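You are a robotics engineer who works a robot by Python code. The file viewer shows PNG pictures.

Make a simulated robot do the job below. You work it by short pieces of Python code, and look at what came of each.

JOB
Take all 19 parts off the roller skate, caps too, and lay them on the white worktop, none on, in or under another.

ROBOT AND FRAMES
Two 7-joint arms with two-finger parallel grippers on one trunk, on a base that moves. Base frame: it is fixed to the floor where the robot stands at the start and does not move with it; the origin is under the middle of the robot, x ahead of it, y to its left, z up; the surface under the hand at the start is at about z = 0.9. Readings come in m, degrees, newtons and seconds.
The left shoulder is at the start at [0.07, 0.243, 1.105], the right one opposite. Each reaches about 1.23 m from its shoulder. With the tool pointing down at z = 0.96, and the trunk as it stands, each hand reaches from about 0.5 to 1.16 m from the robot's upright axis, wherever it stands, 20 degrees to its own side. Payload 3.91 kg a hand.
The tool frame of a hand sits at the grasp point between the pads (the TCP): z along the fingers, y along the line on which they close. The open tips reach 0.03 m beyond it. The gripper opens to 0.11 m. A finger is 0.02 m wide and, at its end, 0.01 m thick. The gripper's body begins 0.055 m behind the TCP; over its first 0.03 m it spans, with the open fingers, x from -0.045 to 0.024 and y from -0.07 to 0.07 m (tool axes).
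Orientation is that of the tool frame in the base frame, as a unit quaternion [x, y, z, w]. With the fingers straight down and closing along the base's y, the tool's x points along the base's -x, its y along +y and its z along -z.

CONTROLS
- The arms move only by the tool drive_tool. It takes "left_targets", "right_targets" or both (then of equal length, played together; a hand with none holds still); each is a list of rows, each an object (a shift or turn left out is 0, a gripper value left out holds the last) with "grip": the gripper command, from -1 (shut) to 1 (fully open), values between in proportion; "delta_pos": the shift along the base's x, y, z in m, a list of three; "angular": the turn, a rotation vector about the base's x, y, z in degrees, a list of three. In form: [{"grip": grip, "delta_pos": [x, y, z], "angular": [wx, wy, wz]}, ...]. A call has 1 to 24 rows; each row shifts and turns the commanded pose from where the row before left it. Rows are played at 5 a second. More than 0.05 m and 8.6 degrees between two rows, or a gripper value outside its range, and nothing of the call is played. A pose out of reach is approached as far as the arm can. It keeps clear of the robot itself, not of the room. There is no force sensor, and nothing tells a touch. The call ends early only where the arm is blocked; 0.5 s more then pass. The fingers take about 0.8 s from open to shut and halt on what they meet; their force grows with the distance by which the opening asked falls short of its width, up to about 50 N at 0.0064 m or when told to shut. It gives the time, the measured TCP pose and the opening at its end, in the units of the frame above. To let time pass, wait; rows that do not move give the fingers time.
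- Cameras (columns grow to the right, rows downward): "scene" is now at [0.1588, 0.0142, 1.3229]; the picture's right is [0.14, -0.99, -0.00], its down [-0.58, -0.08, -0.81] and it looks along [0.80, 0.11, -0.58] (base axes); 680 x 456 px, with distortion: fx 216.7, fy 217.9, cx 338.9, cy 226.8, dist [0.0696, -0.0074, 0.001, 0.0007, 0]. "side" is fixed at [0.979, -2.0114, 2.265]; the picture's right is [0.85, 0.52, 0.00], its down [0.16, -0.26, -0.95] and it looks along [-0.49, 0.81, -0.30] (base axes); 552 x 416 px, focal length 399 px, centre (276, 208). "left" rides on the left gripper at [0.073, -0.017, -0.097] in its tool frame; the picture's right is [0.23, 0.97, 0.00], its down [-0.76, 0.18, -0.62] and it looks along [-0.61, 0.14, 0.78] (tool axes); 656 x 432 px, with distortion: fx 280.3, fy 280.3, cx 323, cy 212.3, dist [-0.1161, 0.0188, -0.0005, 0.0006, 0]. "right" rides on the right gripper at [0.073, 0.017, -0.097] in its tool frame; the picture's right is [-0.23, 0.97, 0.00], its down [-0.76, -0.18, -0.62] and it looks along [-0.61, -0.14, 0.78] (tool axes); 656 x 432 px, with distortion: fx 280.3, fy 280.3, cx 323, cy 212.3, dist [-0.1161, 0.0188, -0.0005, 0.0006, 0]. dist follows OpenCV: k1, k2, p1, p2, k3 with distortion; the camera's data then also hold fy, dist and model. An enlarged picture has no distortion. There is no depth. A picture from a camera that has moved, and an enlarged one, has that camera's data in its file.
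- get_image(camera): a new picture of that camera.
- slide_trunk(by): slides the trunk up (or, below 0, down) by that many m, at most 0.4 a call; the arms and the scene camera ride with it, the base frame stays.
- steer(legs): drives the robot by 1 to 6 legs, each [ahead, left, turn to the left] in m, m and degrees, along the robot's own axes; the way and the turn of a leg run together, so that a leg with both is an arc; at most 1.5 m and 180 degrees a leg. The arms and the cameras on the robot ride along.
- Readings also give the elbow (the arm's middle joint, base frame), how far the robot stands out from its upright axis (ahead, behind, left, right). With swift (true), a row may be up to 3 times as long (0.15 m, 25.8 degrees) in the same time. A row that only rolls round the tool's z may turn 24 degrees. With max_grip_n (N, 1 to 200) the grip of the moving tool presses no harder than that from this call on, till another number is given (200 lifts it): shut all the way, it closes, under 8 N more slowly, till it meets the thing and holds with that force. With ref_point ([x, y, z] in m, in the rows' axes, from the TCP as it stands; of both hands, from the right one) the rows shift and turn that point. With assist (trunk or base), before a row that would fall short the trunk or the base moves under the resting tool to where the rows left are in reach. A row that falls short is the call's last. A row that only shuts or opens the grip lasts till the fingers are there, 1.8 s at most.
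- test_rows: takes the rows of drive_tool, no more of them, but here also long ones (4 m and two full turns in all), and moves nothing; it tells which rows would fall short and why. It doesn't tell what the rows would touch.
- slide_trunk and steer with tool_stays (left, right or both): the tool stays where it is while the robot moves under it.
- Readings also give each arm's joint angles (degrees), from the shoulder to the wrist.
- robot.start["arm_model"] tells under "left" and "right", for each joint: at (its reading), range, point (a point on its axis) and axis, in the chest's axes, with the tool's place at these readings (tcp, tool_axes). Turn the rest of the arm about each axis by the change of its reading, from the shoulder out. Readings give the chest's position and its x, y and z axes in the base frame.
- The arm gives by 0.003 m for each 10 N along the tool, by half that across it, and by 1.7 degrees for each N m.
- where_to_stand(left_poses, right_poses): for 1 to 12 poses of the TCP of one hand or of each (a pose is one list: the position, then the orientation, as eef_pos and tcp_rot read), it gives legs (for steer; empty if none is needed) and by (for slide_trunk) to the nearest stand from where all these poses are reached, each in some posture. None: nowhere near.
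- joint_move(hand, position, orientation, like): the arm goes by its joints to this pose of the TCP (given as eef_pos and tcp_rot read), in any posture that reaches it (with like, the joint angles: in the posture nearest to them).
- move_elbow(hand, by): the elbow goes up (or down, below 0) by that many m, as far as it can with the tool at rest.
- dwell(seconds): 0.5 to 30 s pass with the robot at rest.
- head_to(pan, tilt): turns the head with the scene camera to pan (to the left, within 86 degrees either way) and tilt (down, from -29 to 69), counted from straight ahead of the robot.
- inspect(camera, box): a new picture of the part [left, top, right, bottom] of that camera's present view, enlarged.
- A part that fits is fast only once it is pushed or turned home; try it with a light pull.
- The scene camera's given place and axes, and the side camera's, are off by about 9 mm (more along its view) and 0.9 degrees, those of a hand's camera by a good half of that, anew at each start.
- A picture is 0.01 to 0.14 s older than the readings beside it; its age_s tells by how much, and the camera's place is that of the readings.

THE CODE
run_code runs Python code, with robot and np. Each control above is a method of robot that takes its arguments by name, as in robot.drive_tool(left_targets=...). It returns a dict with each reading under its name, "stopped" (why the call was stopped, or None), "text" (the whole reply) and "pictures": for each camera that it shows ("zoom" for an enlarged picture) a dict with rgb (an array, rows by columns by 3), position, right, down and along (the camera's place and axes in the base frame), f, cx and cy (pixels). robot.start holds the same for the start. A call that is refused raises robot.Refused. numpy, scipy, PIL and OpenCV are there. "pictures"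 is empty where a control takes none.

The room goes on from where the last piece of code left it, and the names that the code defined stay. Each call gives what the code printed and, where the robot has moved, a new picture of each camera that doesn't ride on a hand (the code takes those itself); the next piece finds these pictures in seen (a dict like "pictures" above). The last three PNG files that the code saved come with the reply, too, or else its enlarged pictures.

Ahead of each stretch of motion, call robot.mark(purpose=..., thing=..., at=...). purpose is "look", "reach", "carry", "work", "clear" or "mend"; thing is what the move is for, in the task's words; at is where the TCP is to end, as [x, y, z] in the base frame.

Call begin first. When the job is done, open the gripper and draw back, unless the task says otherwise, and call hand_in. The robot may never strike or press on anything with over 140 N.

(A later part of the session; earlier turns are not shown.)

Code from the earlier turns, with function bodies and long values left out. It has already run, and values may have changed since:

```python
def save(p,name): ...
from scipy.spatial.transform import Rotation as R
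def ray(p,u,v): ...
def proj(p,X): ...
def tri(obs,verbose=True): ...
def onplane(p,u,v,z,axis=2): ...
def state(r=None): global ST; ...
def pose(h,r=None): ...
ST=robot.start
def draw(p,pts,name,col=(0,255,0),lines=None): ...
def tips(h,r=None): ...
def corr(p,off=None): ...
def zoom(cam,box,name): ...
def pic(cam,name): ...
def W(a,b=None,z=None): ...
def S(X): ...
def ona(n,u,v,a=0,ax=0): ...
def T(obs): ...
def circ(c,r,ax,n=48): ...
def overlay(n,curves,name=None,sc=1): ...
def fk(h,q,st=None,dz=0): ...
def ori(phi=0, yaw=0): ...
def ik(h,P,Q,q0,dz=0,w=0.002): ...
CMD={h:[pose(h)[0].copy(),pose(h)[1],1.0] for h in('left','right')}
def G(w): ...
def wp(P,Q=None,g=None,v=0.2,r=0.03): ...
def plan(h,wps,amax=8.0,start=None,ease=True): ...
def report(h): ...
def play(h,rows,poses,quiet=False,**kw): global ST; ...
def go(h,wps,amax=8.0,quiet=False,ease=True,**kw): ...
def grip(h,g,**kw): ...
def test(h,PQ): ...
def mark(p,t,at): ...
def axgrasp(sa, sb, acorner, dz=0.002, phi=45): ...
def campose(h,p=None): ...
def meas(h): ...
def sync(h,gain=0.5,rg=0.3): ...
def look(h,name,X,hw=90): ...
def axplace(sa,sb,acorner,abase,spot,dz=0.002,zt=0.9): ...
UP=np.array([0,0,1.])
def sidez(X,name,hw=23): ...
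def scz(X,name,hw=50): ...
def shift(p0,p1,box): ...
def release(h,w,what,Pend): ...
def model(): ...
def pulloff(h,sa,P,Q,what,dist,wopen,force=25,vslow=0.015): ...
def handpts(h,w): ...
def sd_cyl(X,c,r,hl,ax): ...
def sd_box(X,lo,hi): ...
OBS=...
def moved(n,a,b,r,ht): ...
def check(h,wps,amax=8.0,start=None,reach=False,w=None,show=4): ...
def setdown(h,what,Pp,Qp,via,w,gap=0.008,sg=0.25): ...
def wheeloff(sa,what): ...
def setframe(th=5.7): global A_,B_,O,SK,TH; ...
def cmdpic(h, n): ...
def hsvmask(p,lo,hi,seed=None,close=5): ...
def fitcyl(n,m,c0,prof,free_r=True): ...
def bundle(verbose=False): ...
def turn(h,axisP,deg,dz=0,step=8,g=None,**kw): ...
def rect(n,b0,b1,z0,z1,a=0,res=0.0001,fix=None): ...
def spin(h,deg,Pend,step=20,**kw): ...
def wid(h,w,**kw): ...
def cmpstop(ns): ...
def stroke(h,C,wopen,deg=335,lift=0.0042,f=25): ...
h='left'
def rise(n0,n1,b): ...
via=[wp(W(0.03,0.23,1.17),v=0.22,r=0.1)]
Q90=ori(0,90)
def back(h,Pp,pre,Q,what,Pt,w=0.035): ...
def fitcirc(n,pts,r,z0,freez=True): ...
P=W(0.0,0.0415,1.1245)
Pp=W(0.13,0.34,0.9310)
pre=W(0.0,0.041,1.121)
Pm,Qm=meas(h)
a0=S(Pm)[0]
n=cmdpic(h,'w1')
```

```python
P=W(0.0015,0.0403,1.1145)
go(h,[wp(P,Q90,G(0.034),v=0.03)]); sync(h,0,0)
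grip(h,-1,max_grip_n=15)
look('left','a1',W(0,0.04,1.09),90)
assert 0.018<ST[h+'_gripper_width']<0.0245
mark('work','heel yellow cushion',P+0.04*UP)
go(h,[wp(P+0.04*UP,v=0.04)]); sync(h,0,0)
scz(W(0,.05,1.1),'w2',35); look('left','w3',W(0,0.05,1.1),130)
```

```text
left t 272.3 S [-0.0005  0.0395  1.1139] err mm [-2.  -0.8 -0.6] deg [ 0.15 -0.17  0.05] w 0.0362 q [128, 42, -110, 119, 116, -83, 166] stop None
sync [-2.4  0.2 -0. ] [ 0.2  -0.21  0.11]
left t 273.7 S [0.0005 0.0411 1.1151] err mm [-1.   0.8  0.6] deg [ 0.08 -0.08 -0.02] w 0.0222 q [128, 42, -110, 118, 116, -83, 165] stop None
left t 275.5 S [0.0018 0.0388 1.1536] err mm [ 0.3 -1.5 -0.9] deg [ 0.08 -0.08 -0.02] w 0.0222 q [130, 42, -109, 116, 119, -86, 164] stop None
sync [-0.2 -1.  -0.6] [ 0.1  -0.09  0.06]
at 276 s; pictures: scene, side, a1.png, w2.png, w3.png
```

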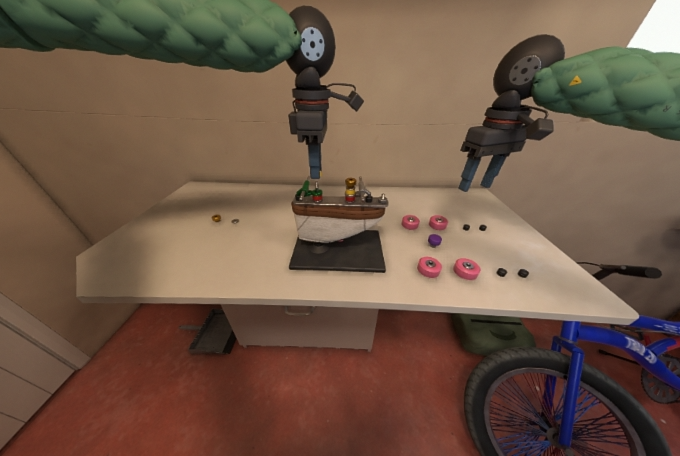

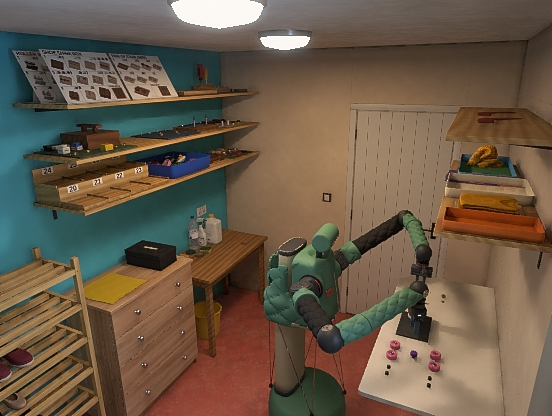

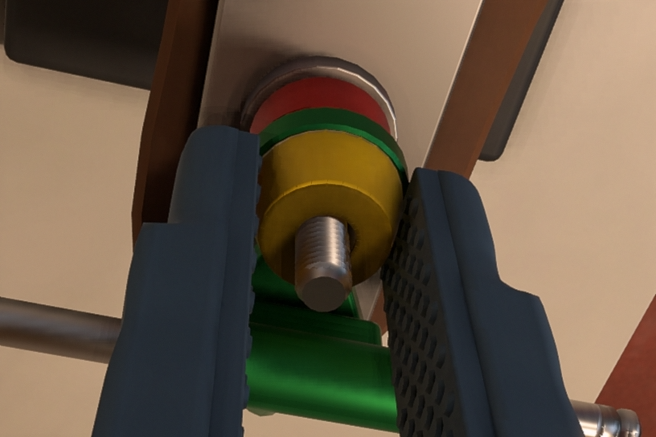

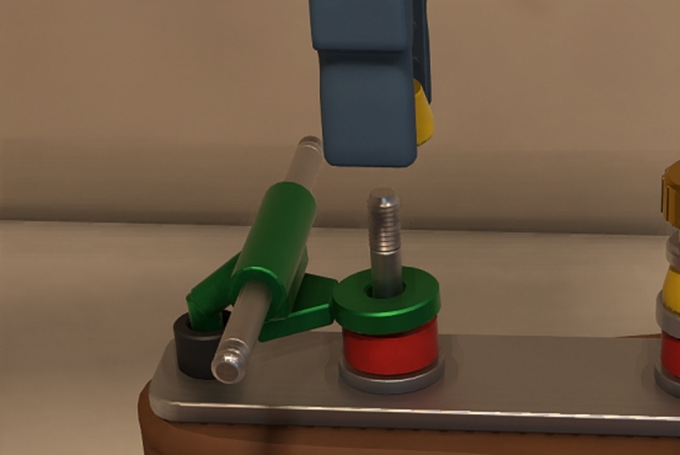

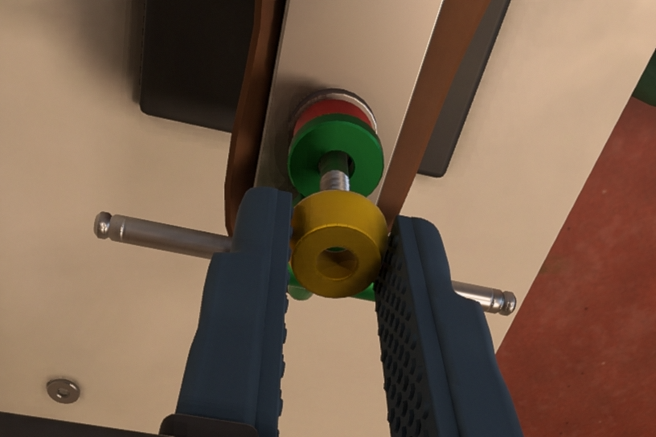

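```python
e1=S(T([('w3',95,225),('w2',311,141)])); e2=S(T([('w3',516,303),('w2',228,367)])); print(e1,e2)
print('kp',ona('w2',384,194))
Pp=W(0.06,0.40,0.9318)
setdown(h,'heel yellow cushion',Pp,Q90,via,0.036,sg=0.3)
look('left','a1',W(.06,.40,.905),90)
moved('yellowheel',.06,.40,.012,.013)
```

```text
[0.6884 0.1588 1.0963] res mm [np.float64(0.0), np.float64(0.0)]
[0.565  0.1468 1.0949] res mm [np.float64(0.5), np.float64(0.5)]
[0.0617 0.0663 1.0963] [-0.0623  0.0667  1.0949]
kp [0.     0.0391 1.109 ]
sync [-1.8  0.5 -0.6] [0.04 0.01 0.06]
left t 280.7 S [0.0588 0.3993 0.9306] err mm [-1.2 -0.7 -0.7] deg [-0.01 -0.   -0.04] w 0.0222 q [120, 75, -122, 115, 95, -84, 133] stop None
sync [-1.   0.1 -0.6] [ 0.03 -0.   -0.02]
at 281 s; pictures: scene, side, a1.png
```

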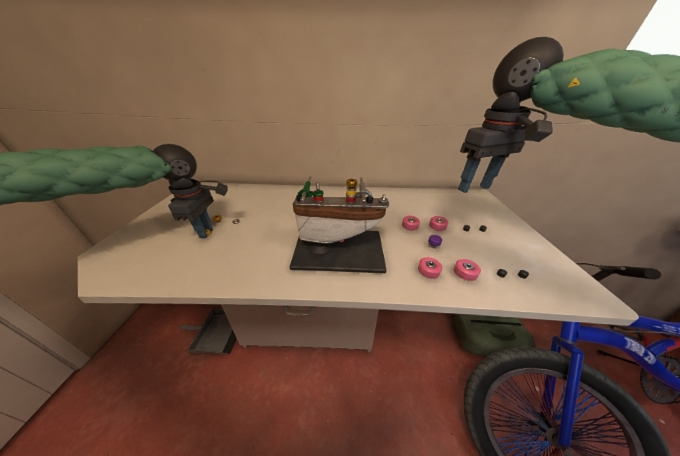

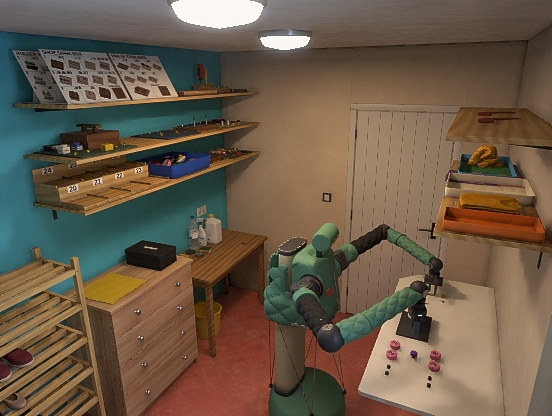

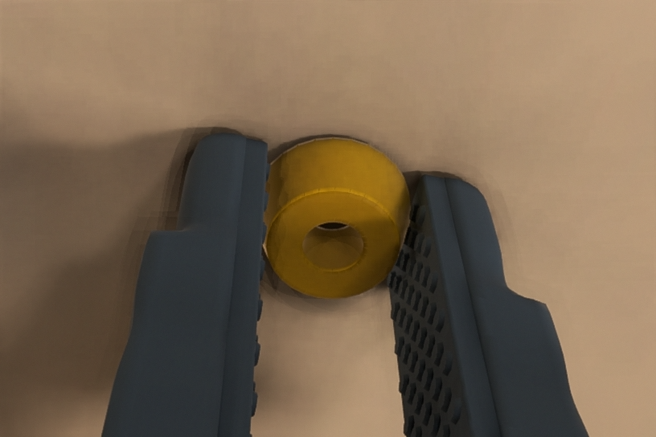

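```python
release(h,0.036,'heel yellow cushion',Pp+0.04*UP)
OBS['stackheel']=('c',[0,.04,1.072],.0135,.012,2)
Q0_=ori(0,0); P=W(-0.019,0.0667,1.1205); pre=P+0.016*UP
wps=[wp(Pp+0.05*UP,v=0.12,r=0.03),wp(W(0.0,0.22,1.19),ori(0,15),G(0.026),v=0.22,r=0.08),wp(np.array([pre[0],pre[1],1.175]),Q0_,v=0.2,r=0.025),wp(pre,v=0.07)]
b=check(h,wps,show=5); assert min(v[0] for k,v in b.items() if k not in('table',))>0.003
mark('reach','heel hanger',P); go(h,wps); sync(h,0.3)
look('left','w1',W(0,0.06,1.09),110); n=cmdpic(h,'w1')
overlay(n,[circ([a,.0667,1.0955],.0067,'a') for a in(-.025,.025)]+[circ([0,.04,1.1088],.003,'z')],'w1o')
```

```text
19 rows [('table', (0.0044, 0)), ('pinheel', (0.0057, 18)), ('yellowheel', (0.006, 0)), ('axleheel', (0.0095, 18)), ('armheel', (0.0153, 18))]
left t 286.6 S [-0.0178  0.0666  1.1355] err mm [ 1.2 -0.1 -1. ] deg [-0.1   0.23  0.03] w 0.0269 q [126, 47, -104, 120, 116, -88, 76] stop None
sync [ 0.8  0.5 -1. ] [-0.08  0.21  0.1 ]
at 287 s; pictures: scene, side, w1.png, w1o.png
```

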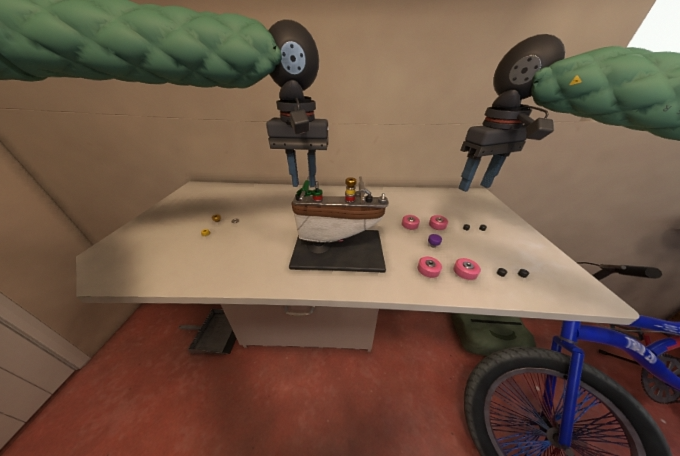

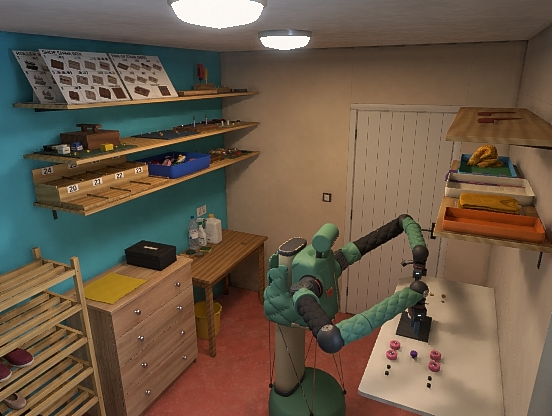

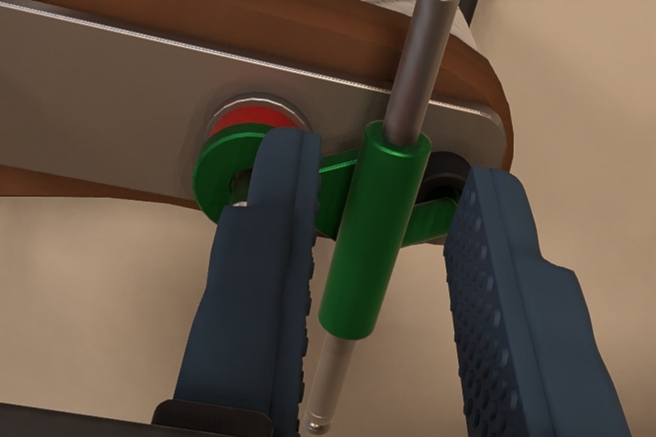

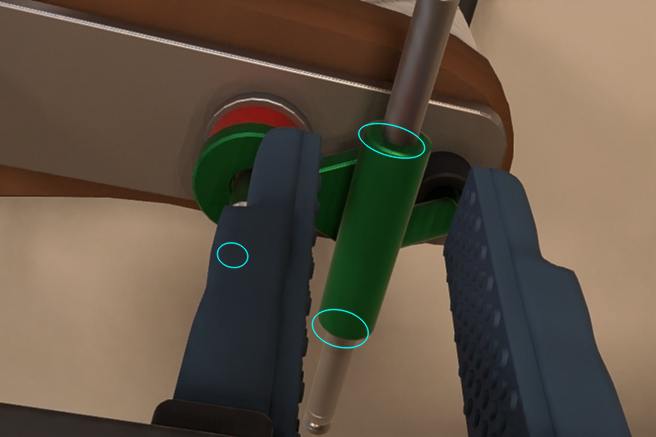

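```python
P=W(-0.0195,0.0678,1.1205)
go(h,[wp(P,Q0_,G(0.024),v=0.04)])
grip(h,-1,max_grip_n=22)
assert 0.010<ST[h+'_gripper_width']<0.016
mark('work','heel hanger',P+0.05*UP)
go(h,[wp(P+0.014*UP,v=0.025)]); sync(h,0,0)
scz(W(0,.06,1.095),'w2',35); look('left','w3',W(0,0.06,1.1),130)
```

```text
left t 287.9 S [-0.019   0.0672  1.1181] err mm [ 0.5 -0.6 -2.4] deg [ 0.11 -0.12  0.14] w 0.0235 q [125, 47, -106, 122, 115, -87, 77] stop None
left t 288.8 S [-0.0189  0.0669  1.1193] err mm [ 0.6 -0.9 -1.2] deg [ 0.11 -0.01  0.03] w 0.0128 q [125, 47, -106, 122, 115, -87, 77] stop None
left t 290.1 S [-0.0186  0.0674  1.1346] err mm [ 0.9 -0.4  0.1] deg [ 0.11 -0.01  0.14] w 0.0127 q [126, 47, -105, 121, 116, -88, 76] stop None
sync [ 0.3  0.5 -0.5] [ 0.08 -0.    0.17]
at 290 s; pictures: scene, side, w2.png, w3.png
```

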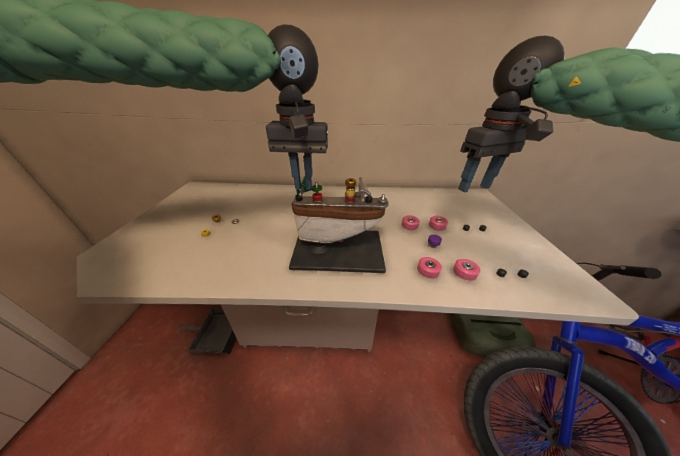

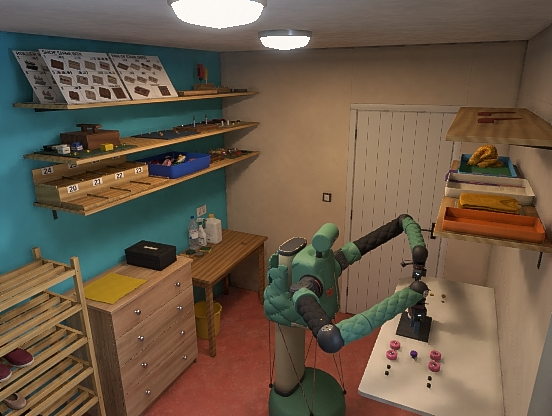

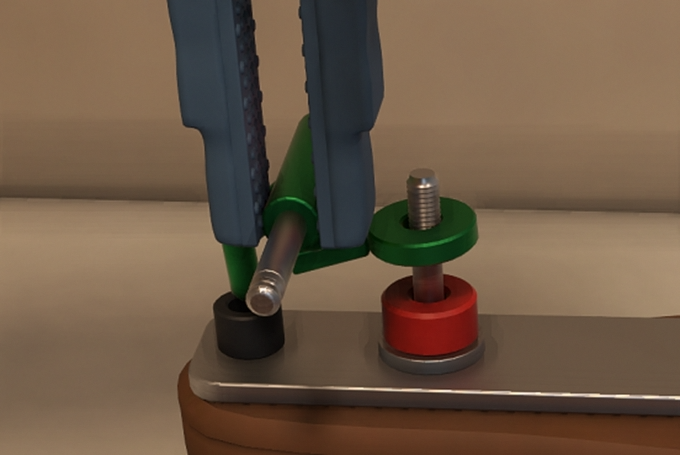

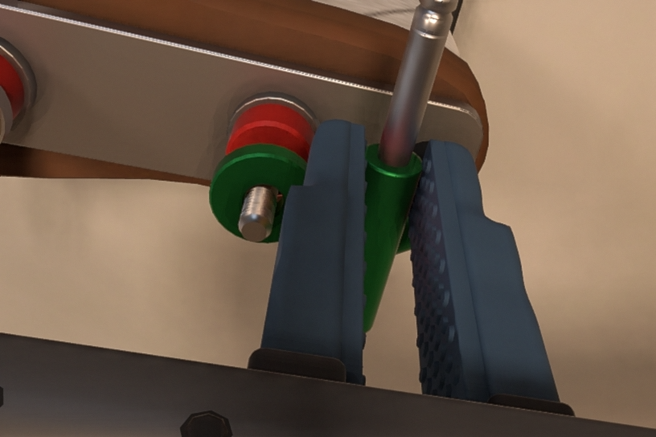

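```python
go(h,[wp(P+0.05*UP,v=0.05)]); sync(h,0.3)
scz(W(0,.06,1.105),'w2',35); look('left','w3',W(0,0.06,1.13),150)
```

```text
left t 291.4 S [-0.0197  0.0655  1.1699] err mm [-0.2 -2.3 -0.6] deg [ 0.11 -0.01  0.03] w 0.0127 q [128, 46, -104, 119, 119, -90, 75] stop None
sync [-0.2 -1.1 -0.9] [0.11 0.   0.04]
at 291 s; pictures: scene, side, w2.png, w3.png
```

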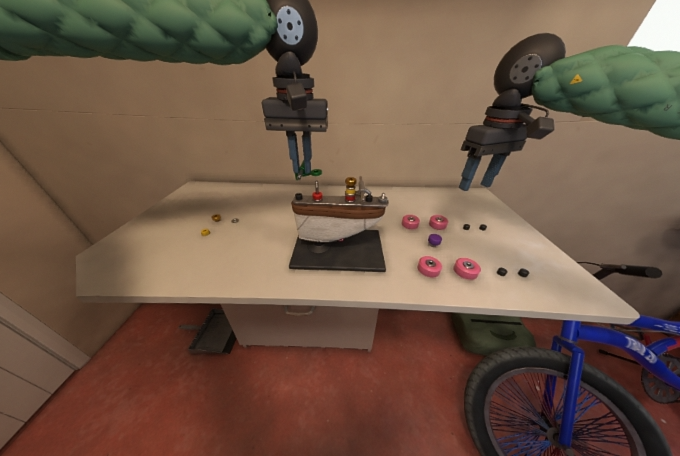

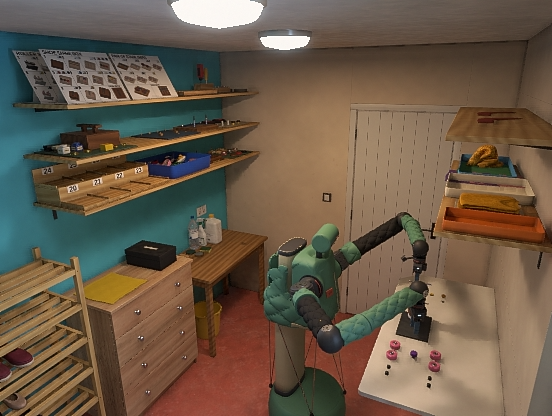

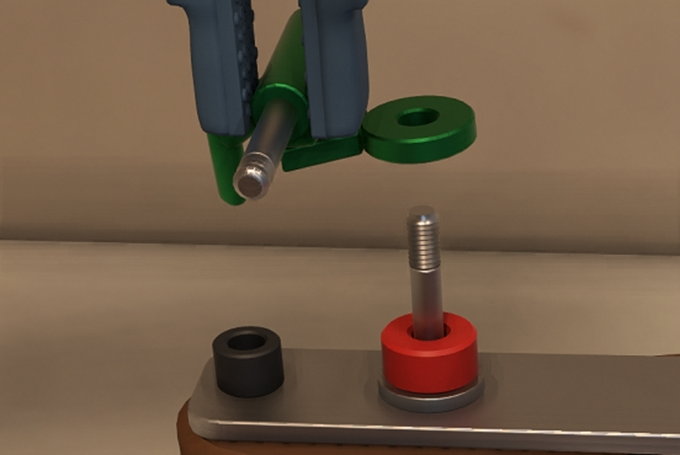

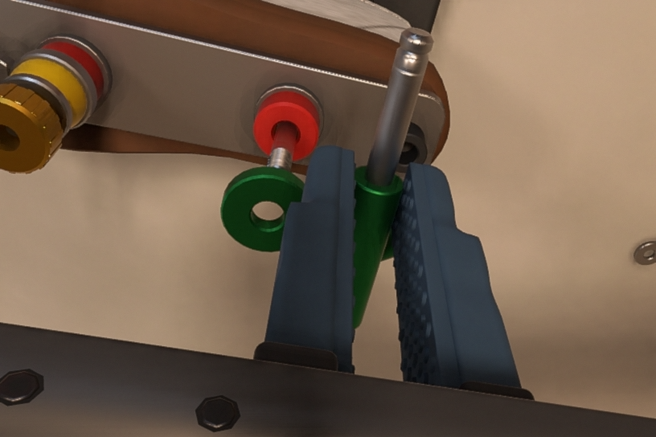

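```python
from scipy.spatial import ConvexHull
kp=ona('w2',422,212); print('kp',kp)
pt=ona('w2',235,205,-0.001); rc=ona('w2',418,117); rb=ona('w2',420,163,-0.0133); wb=ona('w2',286,171,-0.014); ne=ona('w2',251,181,-0.0625)
print(pt,rc,rb,wb,ne,'ring L/R',ona('w2',363,128),ona('w2',476,118),'red',ona('w2',428,326),ona('w2',430,393,-.012))
print('ring',S(T([('w2',418,117),('w3',267,213)])),'near end',S(T([('w2',251,181),('w3',417,33)])),S(meas(h)[0]))
```

```text
kp [0.     0.0394 1.1093]
[-0.001   0.084   1.1105] [0.     0.0391 1.1329] [-0.0133  0.0374  1.1272] [-0.014   0.0683  1.1249] [-0.0625  0.0659  1.143 ] ring L/R [0.     0.0522 1.13  ] [0.     0.0256 1.133 ] red [0.     0.0394 1.0791] [-0.012   0.0382  1.0669]
[0.6291 0.1264 1.1329] res mm [np.float64(0.9), np.float64(0.9)]
[0.5655 0.147  1.1427] res mm [np.float64(0.7), np.float64(0.7)]
ring [-0.0006  0.04    1.1329] near end [-0.0618  0.0668  1.1427] [-0.0197  0.0667  1.1696]
at 291 s; pictures: none, as the robot has not moved
```

```python
def hanger_pts(sb,ax_b,ax_z,piv,ring_top,web,tilt,dz_far=0.0007):
    t=np.linspace(0,2*np.pi,24,endpoint=False); L=[]
    for a in(-.061,.061): L+=[[a,ax_b+.0035*np.cos(x),ax_z+dz_far*np.sign(a)+.0035*np.sin(x)] for x in t]
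    for a in(-.025,.025): L+=[[a,ax_b+.0067*np.cos(x),ax_z+.0067*np.sin(x)] for x in t]
    for e in np.radians([-90,-60,-30,0]): L+=[np.array(piv)+[0,0,.0035]+.0035*np.array([np.cos(e)*np.cos(x),np.cos(e)*np.sin(x),np.sin(e)]) for x in t]
    Rr=R.from_euler('x',-sb*tilt,degrees=True)
    for z in(0,-.005): L+=list(np.array(ring_top)+Rr.apply([[.0133*np.cos(x),.0133*np.sin(x),z] for x in t]))
    L+=[[s*.014,web[0],web[1]] for s in(-1,1)]
    return np.array(L)
def restface(L,com):
    H=ConvexHull(L); out=[]
    for sx,eq in zip(H.simplices,H.equations):
        n=eq[:3]; d=-(n@com+eq[3]); p=com+n*d; A=L[sx]; bc=np.linalg.lstsq(np.vstack([A.T,np.ones(3)]),np.append(p,1),rcond=None)[0]
        if bc.min()>-0.08 and n[2]<-0.5: out.append((n,d,bc,A)); print(n,round(d,4),bc,A.round(4).tolist())
    return out
HL=hanger_pts(1,.0667,1.1436,(0,.0847,1.1105),(0,.04,1.1329),(.069,1.1249),6.5)
F=restface(HL,np.array([0,.064,1.138]))
n=[f for f in F if f[0][0]>0.1][0][0]
Rh=R.align_vectors([[0,0,-1]],[n])[0]; print(np.degrees(Rh.as_rotvec()))
tcp=np.array([-0.0197,0.0667,1.1696]); rel=Rh.apply(HL-tcp); print('low',rel[:,2].min(),rel.min(0),rel.max(0))
Rw=R.from_matrix(SK)*Rh*R.from_matrix(SK).inv()
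Qp=Rw*CMD[h][1]; Pp=W(0.10,0.235,0.9-rel[:,2].min())
via=[wp(W(0.03,0.21,1.17),v=0.22,r=0.08)]
b=check(h,via+[wp(Pp+0.05*UP,Qp,v=0.22,r=0.04),wp(Pp,v=0.08)],w=0.03,show=6,reach=True)
```

```text
[ 0.3794 -0.2349 -0.8949] 0.0201 [0.5114 0.4832 0.0054] [[0.0128, 0.036, 1.1283], [0.0015, 0.0838, 1.111], [0.061, 0.0658, 1.1409]]
[ 0.3449 -0.2469 -0.9056] 0.0201 [0.2845 0.4961 0.2193] [[0.0128, 0.036, 1.1283], [0.0015, 0.0838, 1.111], [0.0115, 0.0328, 1.1287]]
[ 0.0263 -0.3095 -0.9505] 0.0198 [0.1516 0.5566 0.2918] [[0.0034, 0.0267, 1.1294], [-0.0, 0.083, 1.111], [-0.0, 0.0262, 1.1294]]
[-0.3592 -0.242  -0.9013] 0.0201 [ 0.5174  0.4852 -0.0026] [[-0.0128, 0.036, 1.1283], [-0.0015, 0.0838, 1.111], [-0.061, 0.0658, 1.1395]]
[-0.3449 -0.2469 -0.9056] 0.0201 [0.2845 0.4961 0.2193] [[-0.0128, 0.036, 1.1283], [-0.0015, 0.0838, 1.111], [-0.0115, 0.0328, 1.1287]]
[ 0.0814 -0.3058 -0.9486] 0.0199 [ 0.556   0.4951 -0.0511] [[0.0005, 0.083, 1.111], [0.0034, 0.0267, 1.1294], [0.0066, 0.028, 1.1292]]
[-0.0263 -0.3095 -0.9505] 0.0198 [0.1516 0.5566 0.2918] [[-0.0034, 0.0267, 1.1294], [-0.0, 0.083, 1.111], [-0.0, 0.0262, 1.1294]]
[-0.0814 -0.3058 -0.9486] 0.0199 [ 0.556   0.4951 -0.0511] [[-0.0005, 0.083, 1.111], [-0.0034, 0.0267, 1.1294], [-0.0067, 0.028, 1.1292]]
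[13.9505 22.5324  0.    ]
low -0.05649676232439825 [-0.0496 -0.0296 -0.0565] [ 0.0663  0.0349 -0.005 ]
12 rows [('table', (0.02, 11)), ('pinheel', (0.031, 0)), ('axleheel', (0.0378, 0)), ('armheel', (0.0482, 1)), ('boot', (0.053, 7)), ('stackheel', (0.0562, 0))]
every row is in reach
at 291 s; pictures: scene, side
```

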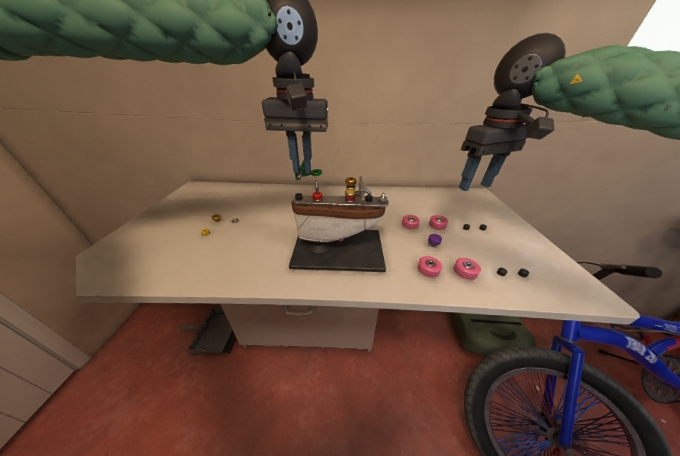

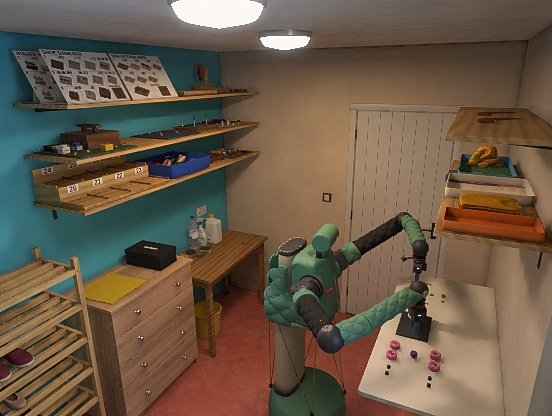

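```python
setdown(h,'heel hanger',Pp,Qp,via,0.03,gap=0.01,sg=0.3)
scz(W(.11,.235,.92),'a2',40); look('left','a1',W(.11,.235,.92),150)
```

```text
sync [ 0.1 -0.5 -0.4] [-0.12 -0.07 -0.05]
left t 295.9 S [0.1003 0.2333 0.9569] err mm [ 0.3 -1.7  0.9] deg [ 0.01 -0.04 -0.04] w 0.0127 q [112, 50, -116, 103, 111, -102, 54] stop None
sync [ 0.4 -0.9  0.1] [-0.   -0.06  0.05]
at 296 s; pictures: scene, side, a2.png, a1.png
```

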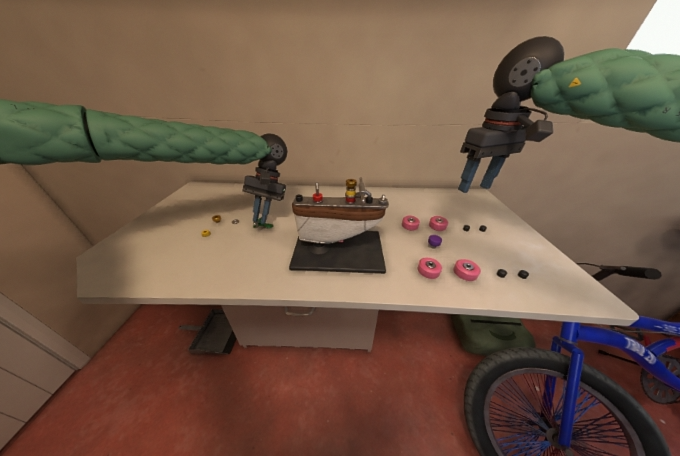

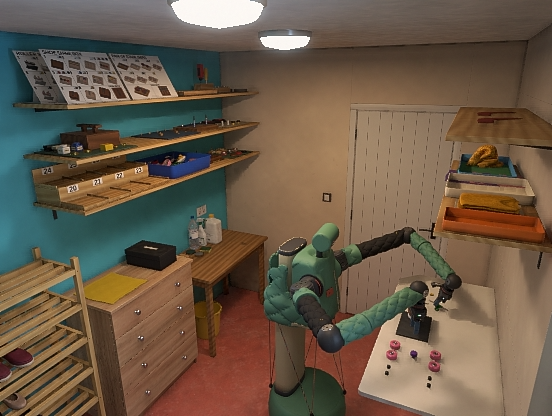

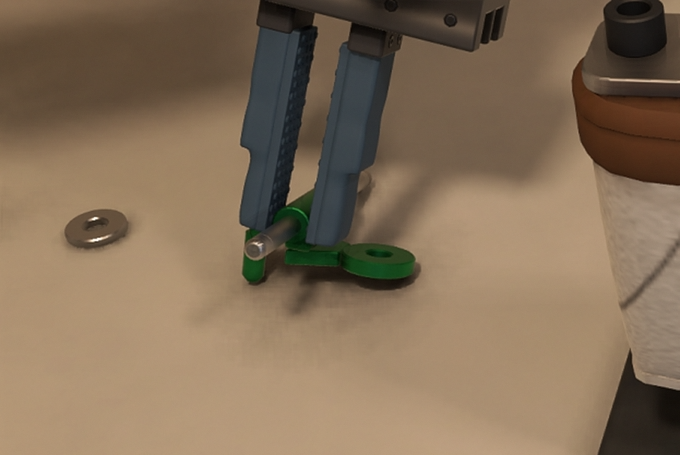

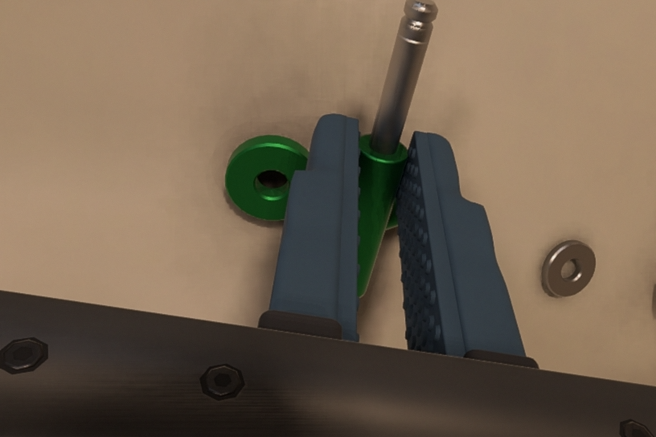

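```python
release(h,0.028,'heel hanger',Pp+0.04*UP)
scz(W(.11,.235,.92),'a2',40)
for k in('axleheel','armheel'): del OBS[k]
OBS['pivotheel']=('c',[0,.086,1.066],.009,.007,2); OBS['stackheel']=('c',[0,.04,1.069],.0135,.009,2); OBS['pinheel']=('c',[0,.04,1.085],.004,.025,2)
OBS['hangerheel']=('b',[.05,.205,.9],[.167,.27,.952])
P=W(0.0,0.0405,1.0985); pre=P+0.012*UP
wps=[wp(Pp+Qp.apply([0,0,-0.045]),v=0.08,r=0.02),wp(W(0.03,0.2,1.18),Q0_,G(0.037),v=0.22,r=0.08),wp(np.array([pre[0],pre[1],1.17]),Q0_,v=0.2,r=0.025),wp(pre,v=0.07)]
b=check(h,wps,show=5); assert min(v[0] for k,v in b.items() if k not in('table','hangerheel'))>0.003
mark('reach','heel red cushion',P); go(h,wps); sync(h,0.3)
look('left','w1',W(0,0.04,1.08),90); n=cmdpic(h,'w1')
overlay(n,[circ([0,.04,1.0778],.012,'z'),circ([0,.04,1.1088],.003,'z')],'w1o'); scz(W(0,.04,1.08),'w0',35)
```

```text
16 rows [('hangerheel', (-0.0234, 0)), ('stackheel', (0.0051, 15)), ('pivotheel', (0.011, 15)), ('pinheel', (0.014, 15)), ('boot', (0.0205, 15))]
left t 300.9 S [-0.0019  0.0404  1.1099] err mm [-1.9 -0.1 -0.6] deg [ 0.01  0.23 -0.08] w 0.0366 q [123, 44, -105, 119, 114, -86, 77] stop None
sync [-1.7  0.8 -0. ] [-0.03  0.18 -0.07]
at 301 s; pictures: scene, side, w1.png, w1o.png, w0.png
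```

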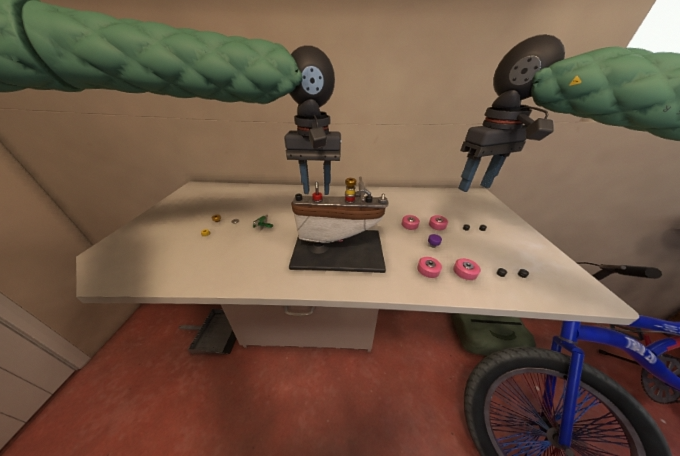

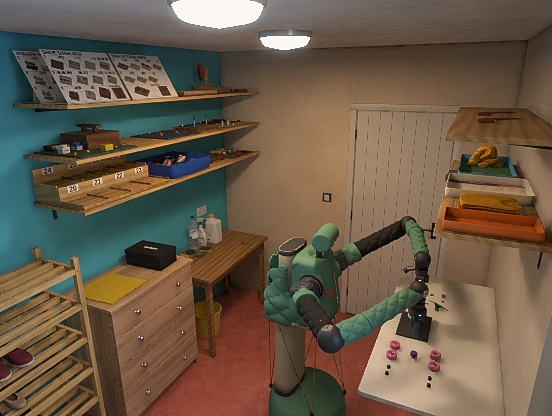

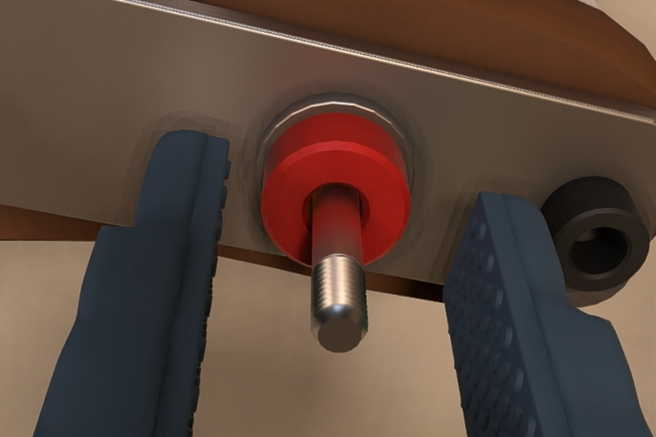

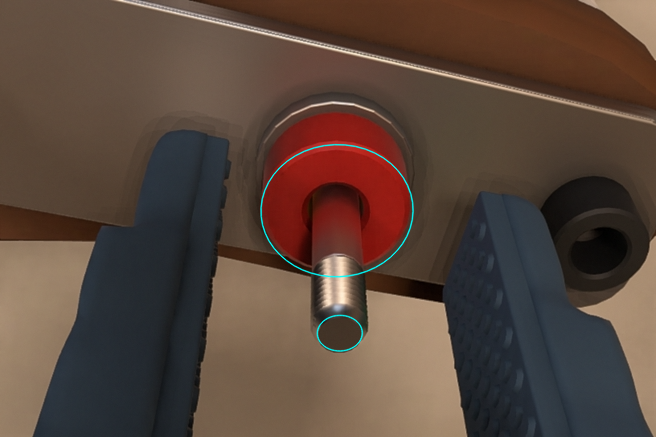

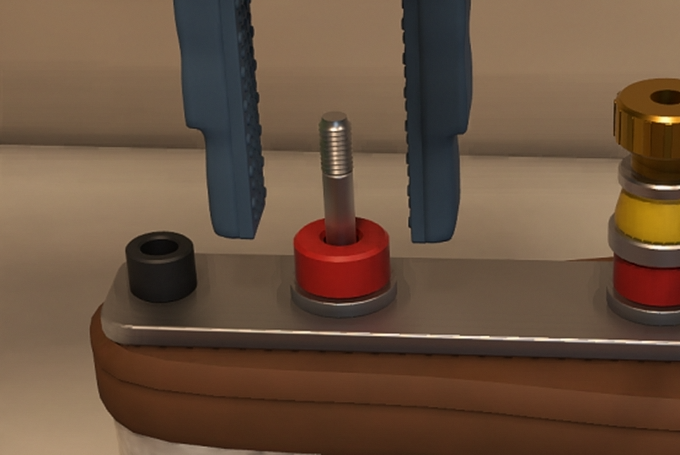

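```python
P=W(-0.0005,0.0405,1.0988)
go(h,[wp(P,Q0_,G(0.034),v=0.04)])
grip(h,-1,max_grip_n=15)
assert 0.02<ST[h+'_gripper_width']<0.0245
mark('work','heel red cushion',P+0.055*UP)
go(h,[wp(P+0.055*UP,v=0.05)]); sync(h,0.3)
scz(W(0,.04,1.1),'w2',35)
```

```text
left t 302.0 S [0.0001 0.0393 1.101 ] err mm [ 0.6 -1.2  2.2] deg [ 0.13  0.34 -0.08] w 0.0361 q [123, 43, -106, 119, 114, -85, 77] stop None
left t 303.6 S [-0.0002  0.0394  1.1005] err mm [ 0.3 -1.1  1.7] deg [-0.12 -0.11  0.03] w 0.0234 q [123, 44, -106, 119, 113, -85, 77] stop None
left t 305.5 S [0.0001 0.0393 1.1539] err mm [ 0.6 -1.2  0.1] deg [-0.12 -0.11  0.03] w 0.0234 q [126, 43, -104, 117, 117, -89, 76] stop None
sync [0.2 0.  0.7] [-0.05 -0.13  0.03]
at 305 s; pictures: scene, side, w2.png
```

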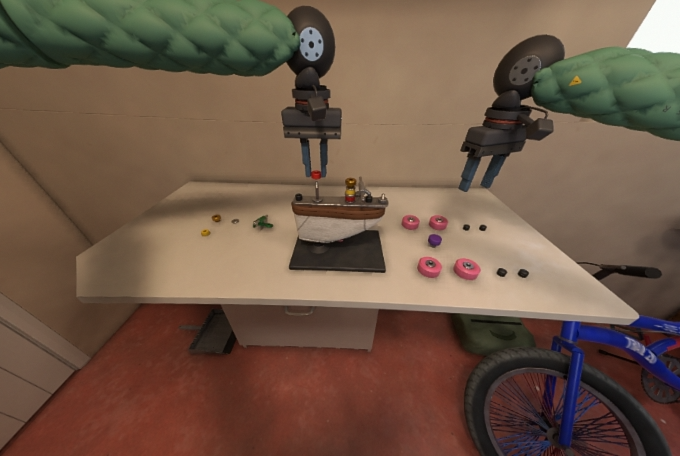

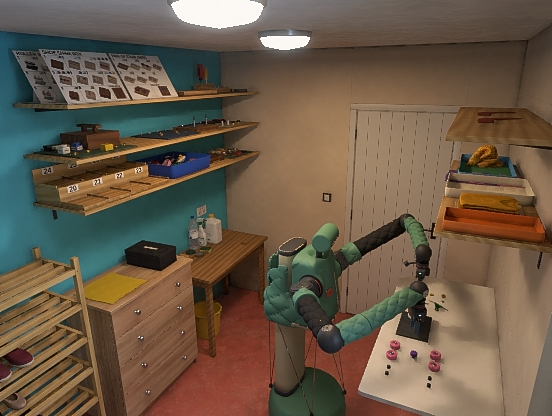

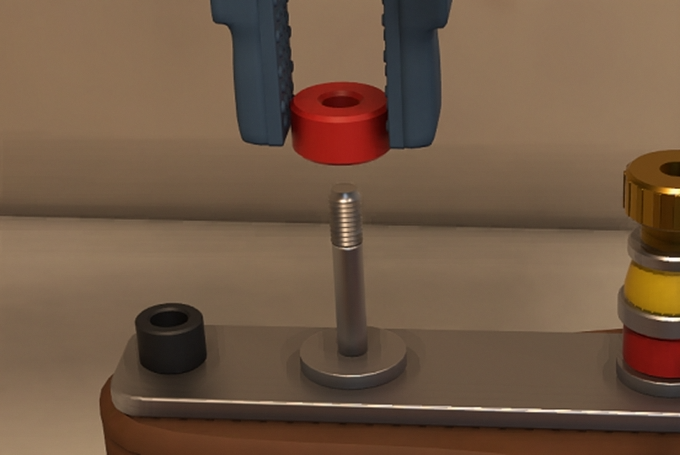

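```python
print(ona('w2',341,164,-.012),ona('w2',412,148,-.0097))
Pp=W(0.06,0.335,0.9334)
via=[wp(W(0.03,0.23,1.17),v=0.22,r=0.1)]
b=check(h,via+[wp(Pp+0.05*UP,Q0_,v=0.22,r=0.04),wp(Pp,v=0.08)],w=0.036,show=5); assert min(v[0] for k,v in b.items() if k not in('table',))>0.008
setdown(h,'heel red cushion',Pp,Q0_,via,0.036,sg=0.3)
look('left','a1',W(.06,.335,.905),90)
moved('redheel',.06,.335,.012,.012)
OBS['stackheel']=('c',[0,.04,1.063],.0135,.003,2)
release(h,0.036,'heel red cushion',Pp+0.04*UP)
P=W(0,-0.04,1.137); Q=ori(0,-110); pre=P+0.022*UP
wps=[wp(Pp+0.05*UP,v=0.12,r=0.03),wp(W(0.02,0.21,1.19),ori(0,-55),G(0.04),v=0.22,r=0.08),wp(np.array([pre[0],pre[1],1.195]),Q,v=0.2,r=0.025),wp(pre,v=0.07)]
b=check(h,wps,show=5); assert min(v[0] for k,v in b.items() if k not in('table',))>0.003
mark('reach','toe kingpin nut',P); go(h,wps); sync(h,0.3)
print([l for l in ST['text'].split('\n') if 'allow' in l])
look('left','d2',W(0,-0.04,1.11),110); n=cmdpic(h,'d2'); overlay(n,[circ([0,-0.04,1.116],.0123,'z'),circ([0,-0.04,1.116],.0042,'z')],'w1o')
```

```text
[-0.012   0.0381  1.1208] [-0.0097  0.0217  1.1241]
14 rows [('table', (0.0034, 13)), ('pinheel', (0.0152, 0)), ('yellowheel', (0.025, 13)), ('hangerheel', (0.0307, 9)), ('stacktoe', (0.0452, 0))]
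sync [ 0.8 -0.3 -0.7] [-0.11 -0.08  0.01]
left t 310.5 S [0.0598 0.3342 0.9342] err mm [-0.2 -0.8  1.3] deg [-0.2  -0.08  0.03] w 0.0234 q [115, 71, -116, 117, 96, -84, 50] stop None
sync [-0.1 -0.7  1.2] [-0.18 -0.13  0.03]
20 rows [('table', (0.006, 0)), ('redheel', (0.006, 0)), ('stacktoe', (0.0145, 19)), ('yellowheel', (0.025, 0)), ('axletoe', (0.0271, 19))]
left t 317.2 S [ 0.     -0.0399  1.1597] err mm [0.  0.1 0.7] deg [-0.1  -0.06 -0.08] w 0.0414 q [118, 35, -94, 113, 115, -92, -28] stop None
sync [-0.5  0.4  0.4] [-0.09  0.   -0.09]
["left joints allow a turn about the tool's z of: [150.0, -230.0]"]
at 317 s; pictures: scene, side, a1.png, d2.png, w1o.png
```

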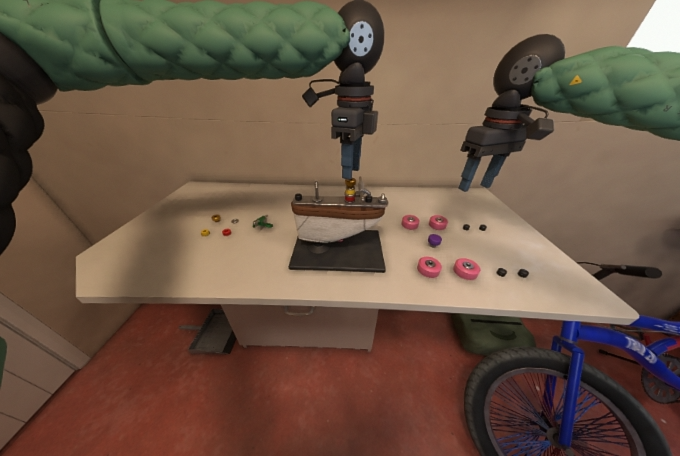

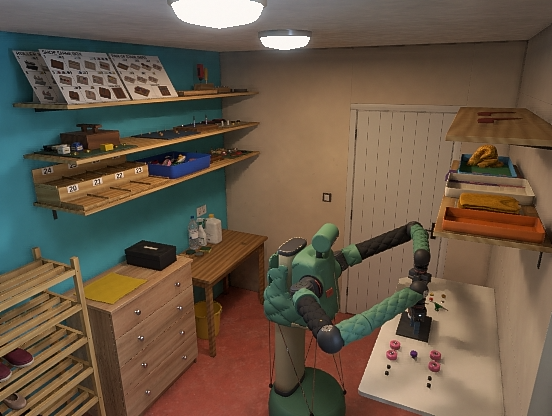

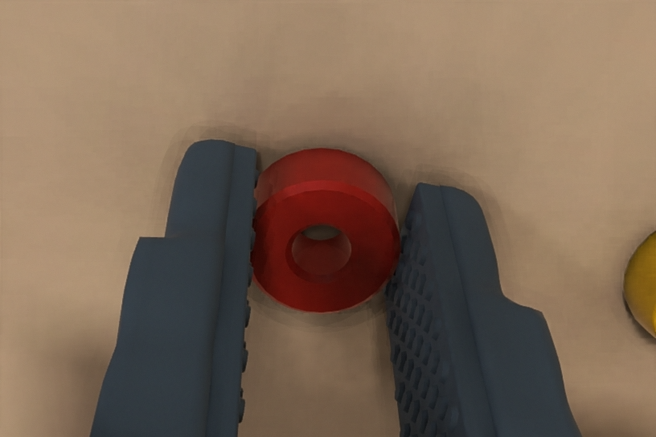

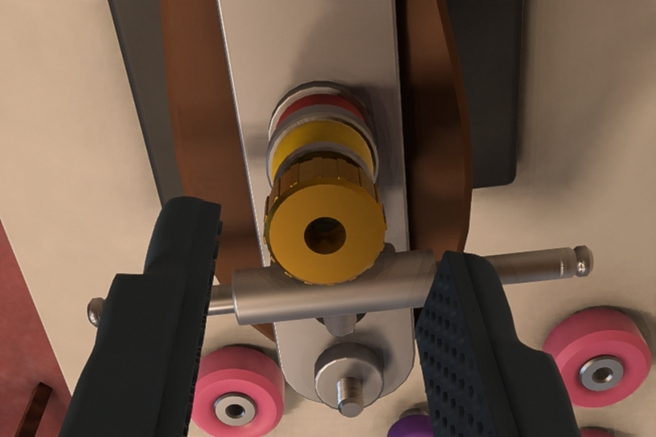

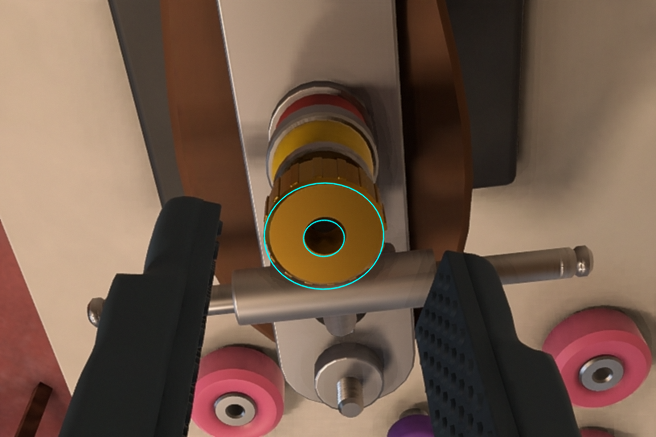

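```python
CT=np.array([0.0003,-0.0396]); C=W(*CT,1.1378)
go(h,[wp(C,Q,G(0.036),v=0.06)])
grip(h,-1,max_grip_n=25)
mark('work','toe kingpin nut',C+0.03*UP)
spin(h,200,C+0.003*UP,step=16); sync(h,0,0)
scz(W(0,-.04,1.1),'m1',35); prev='m1'
for i in range(2):
    r=stroke(h,W(*CT,1.1385+0.0012*i),0.034)
    nm='m%d'%(2+i); scz(W(0,-.04,1.1),nm,35); rr=rise(prev,nm,-.04); prev=nm
    if rr>2.0: break
```

```text
left t 318.5 S [ 0.0005 -0.0398  1.1386] err mm [ 0.2 -0.2  0.8] deg [ 0.04  0.16 -0.08] w 0.0379 q [116, 36, -95, 114, 114, -91, -27] stop None
left t 319.4 S [ 0.0013 -0.0409  1.1376] err mm [ 1.  -1.3 -0.2] deg [0.23 0.28 0.01] w 0.0226 q [116, 36, -95, 114, 114, -92, -27] stop None
left t 322.6 S [ 0.0003 -0.0408  1.1397] err mm [ 0.  -1.2 -1.1] deg [-0.08  0.08 -0.02] w 0.0225 q [142, 28, -126, 114, 130, -70, 160] stop None
["left joints allow a turn about the tool's z of: [350.0, -30.0]"]
sync [-0.  -1.  -1.9] [-0.17  0.12  0.04]
["left joints allow a turn about the tool's z of: [10.0, -360.0]"]
left t 332.7 S [ 0.0006 -0.0406  1.1397] err mm [ 0.3 -1.  -3. ] deg [0.01 0.16 0.14] w 0.0239 q [142, 28, -125, 114, 130, -70, 160] stop None
["left joints allow a turn about the tool's z of: [350.0, -30.0]"]
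rise 0.952092369352231 elbow [0.3924, 0.4681, 1.4782]
finger shift mm (right,up) [-0.3  0.1] 0.91 0.99
["left joints allow a turn about the tool's z of: [10.0, -360.0]"]
left t 342.4 S [-0.     -0.0404  1.1391] err mm [-0.3 -0.8 -4.8] deg [-0.09 -0.24 -0.02] w 0.0224 q [141, 28, -125, 114, 130, -71, 160] stop None
["left joints allow a turn about the tool's z of: [350.0, -30.0]"]
rise -0.13763758440443752 elbow [0.3937, 0.4701, 1.4728]
finger shift mm (right,up) [-0.8  0.2] 0.99 0.96
at 342 s; pictures: scene, side, m2.png, m3.png, cmp.png
```

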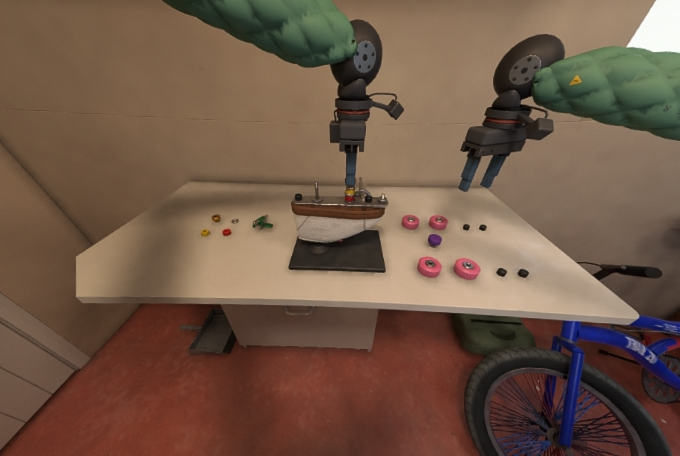

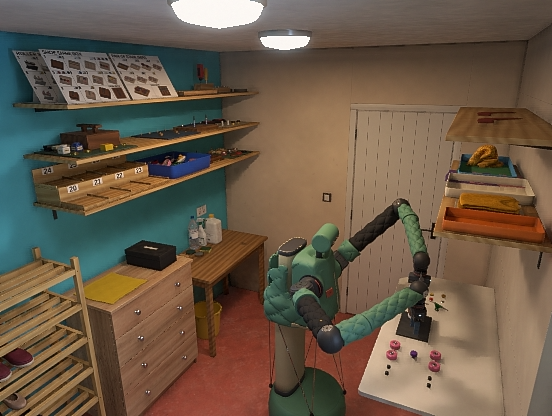

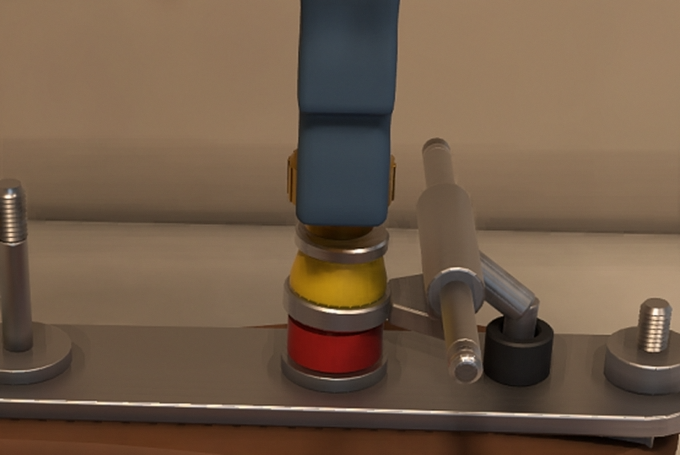

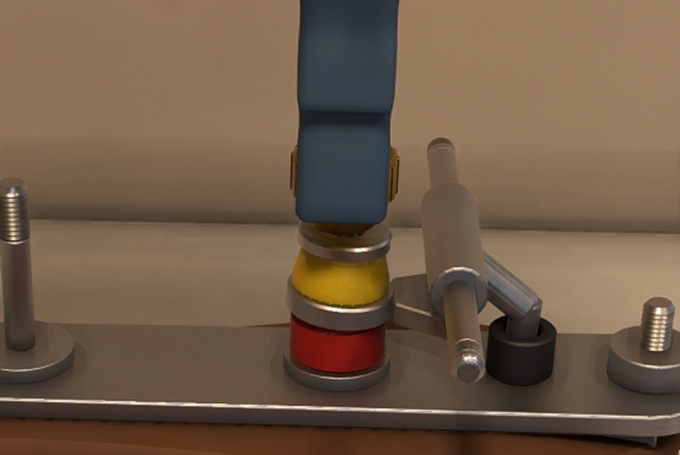

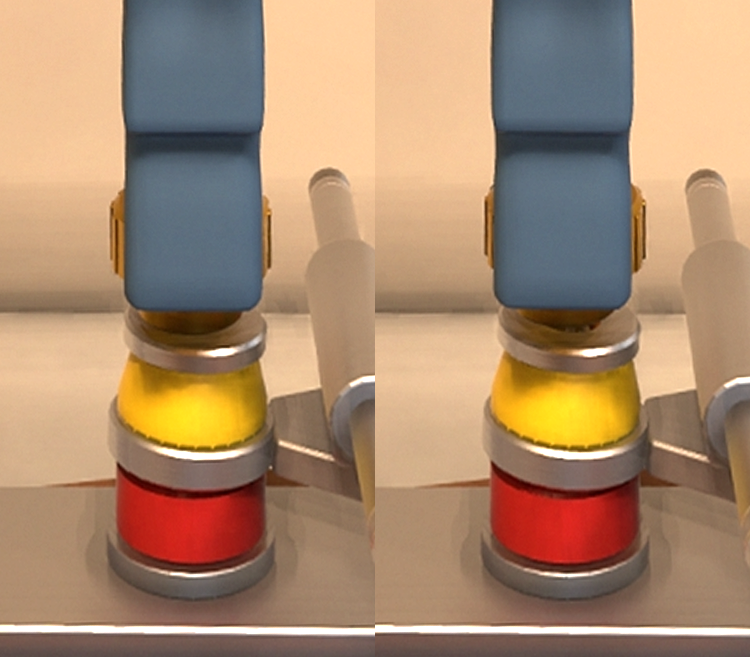

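```python
CMD[h][0]=CMD[h][0]-0.0018*UP
r=stroke(h,W(*CT,1.1405),0.034)
scz(W(0,-.04,1.1),'m4',35); rr=rise('m3','m4',-.04)
```

```text
["left joints allow a turn about the tool's z of: [10.0, -360.0]"]
left t 351.9 S [ 0.0009 -0.0405  1.1408] err mm [ 0.6 -0.9 -3.9] deg [-0.15  0.33  0.14] w 0.0237 q [141, 28, -124, 113, 130, -71, 160] stop None
["left joints allow a turn about the tool's z of: [350.0, -30.0]"]
rise 1.3171916259000493 elbow [0.3954, 0.4699, 1.4743]
finger shift mm (right,up) [0.4 1.8] 1.0 0.96
at 352 s; pictures: scene, side, m4.png, cmp.png
```

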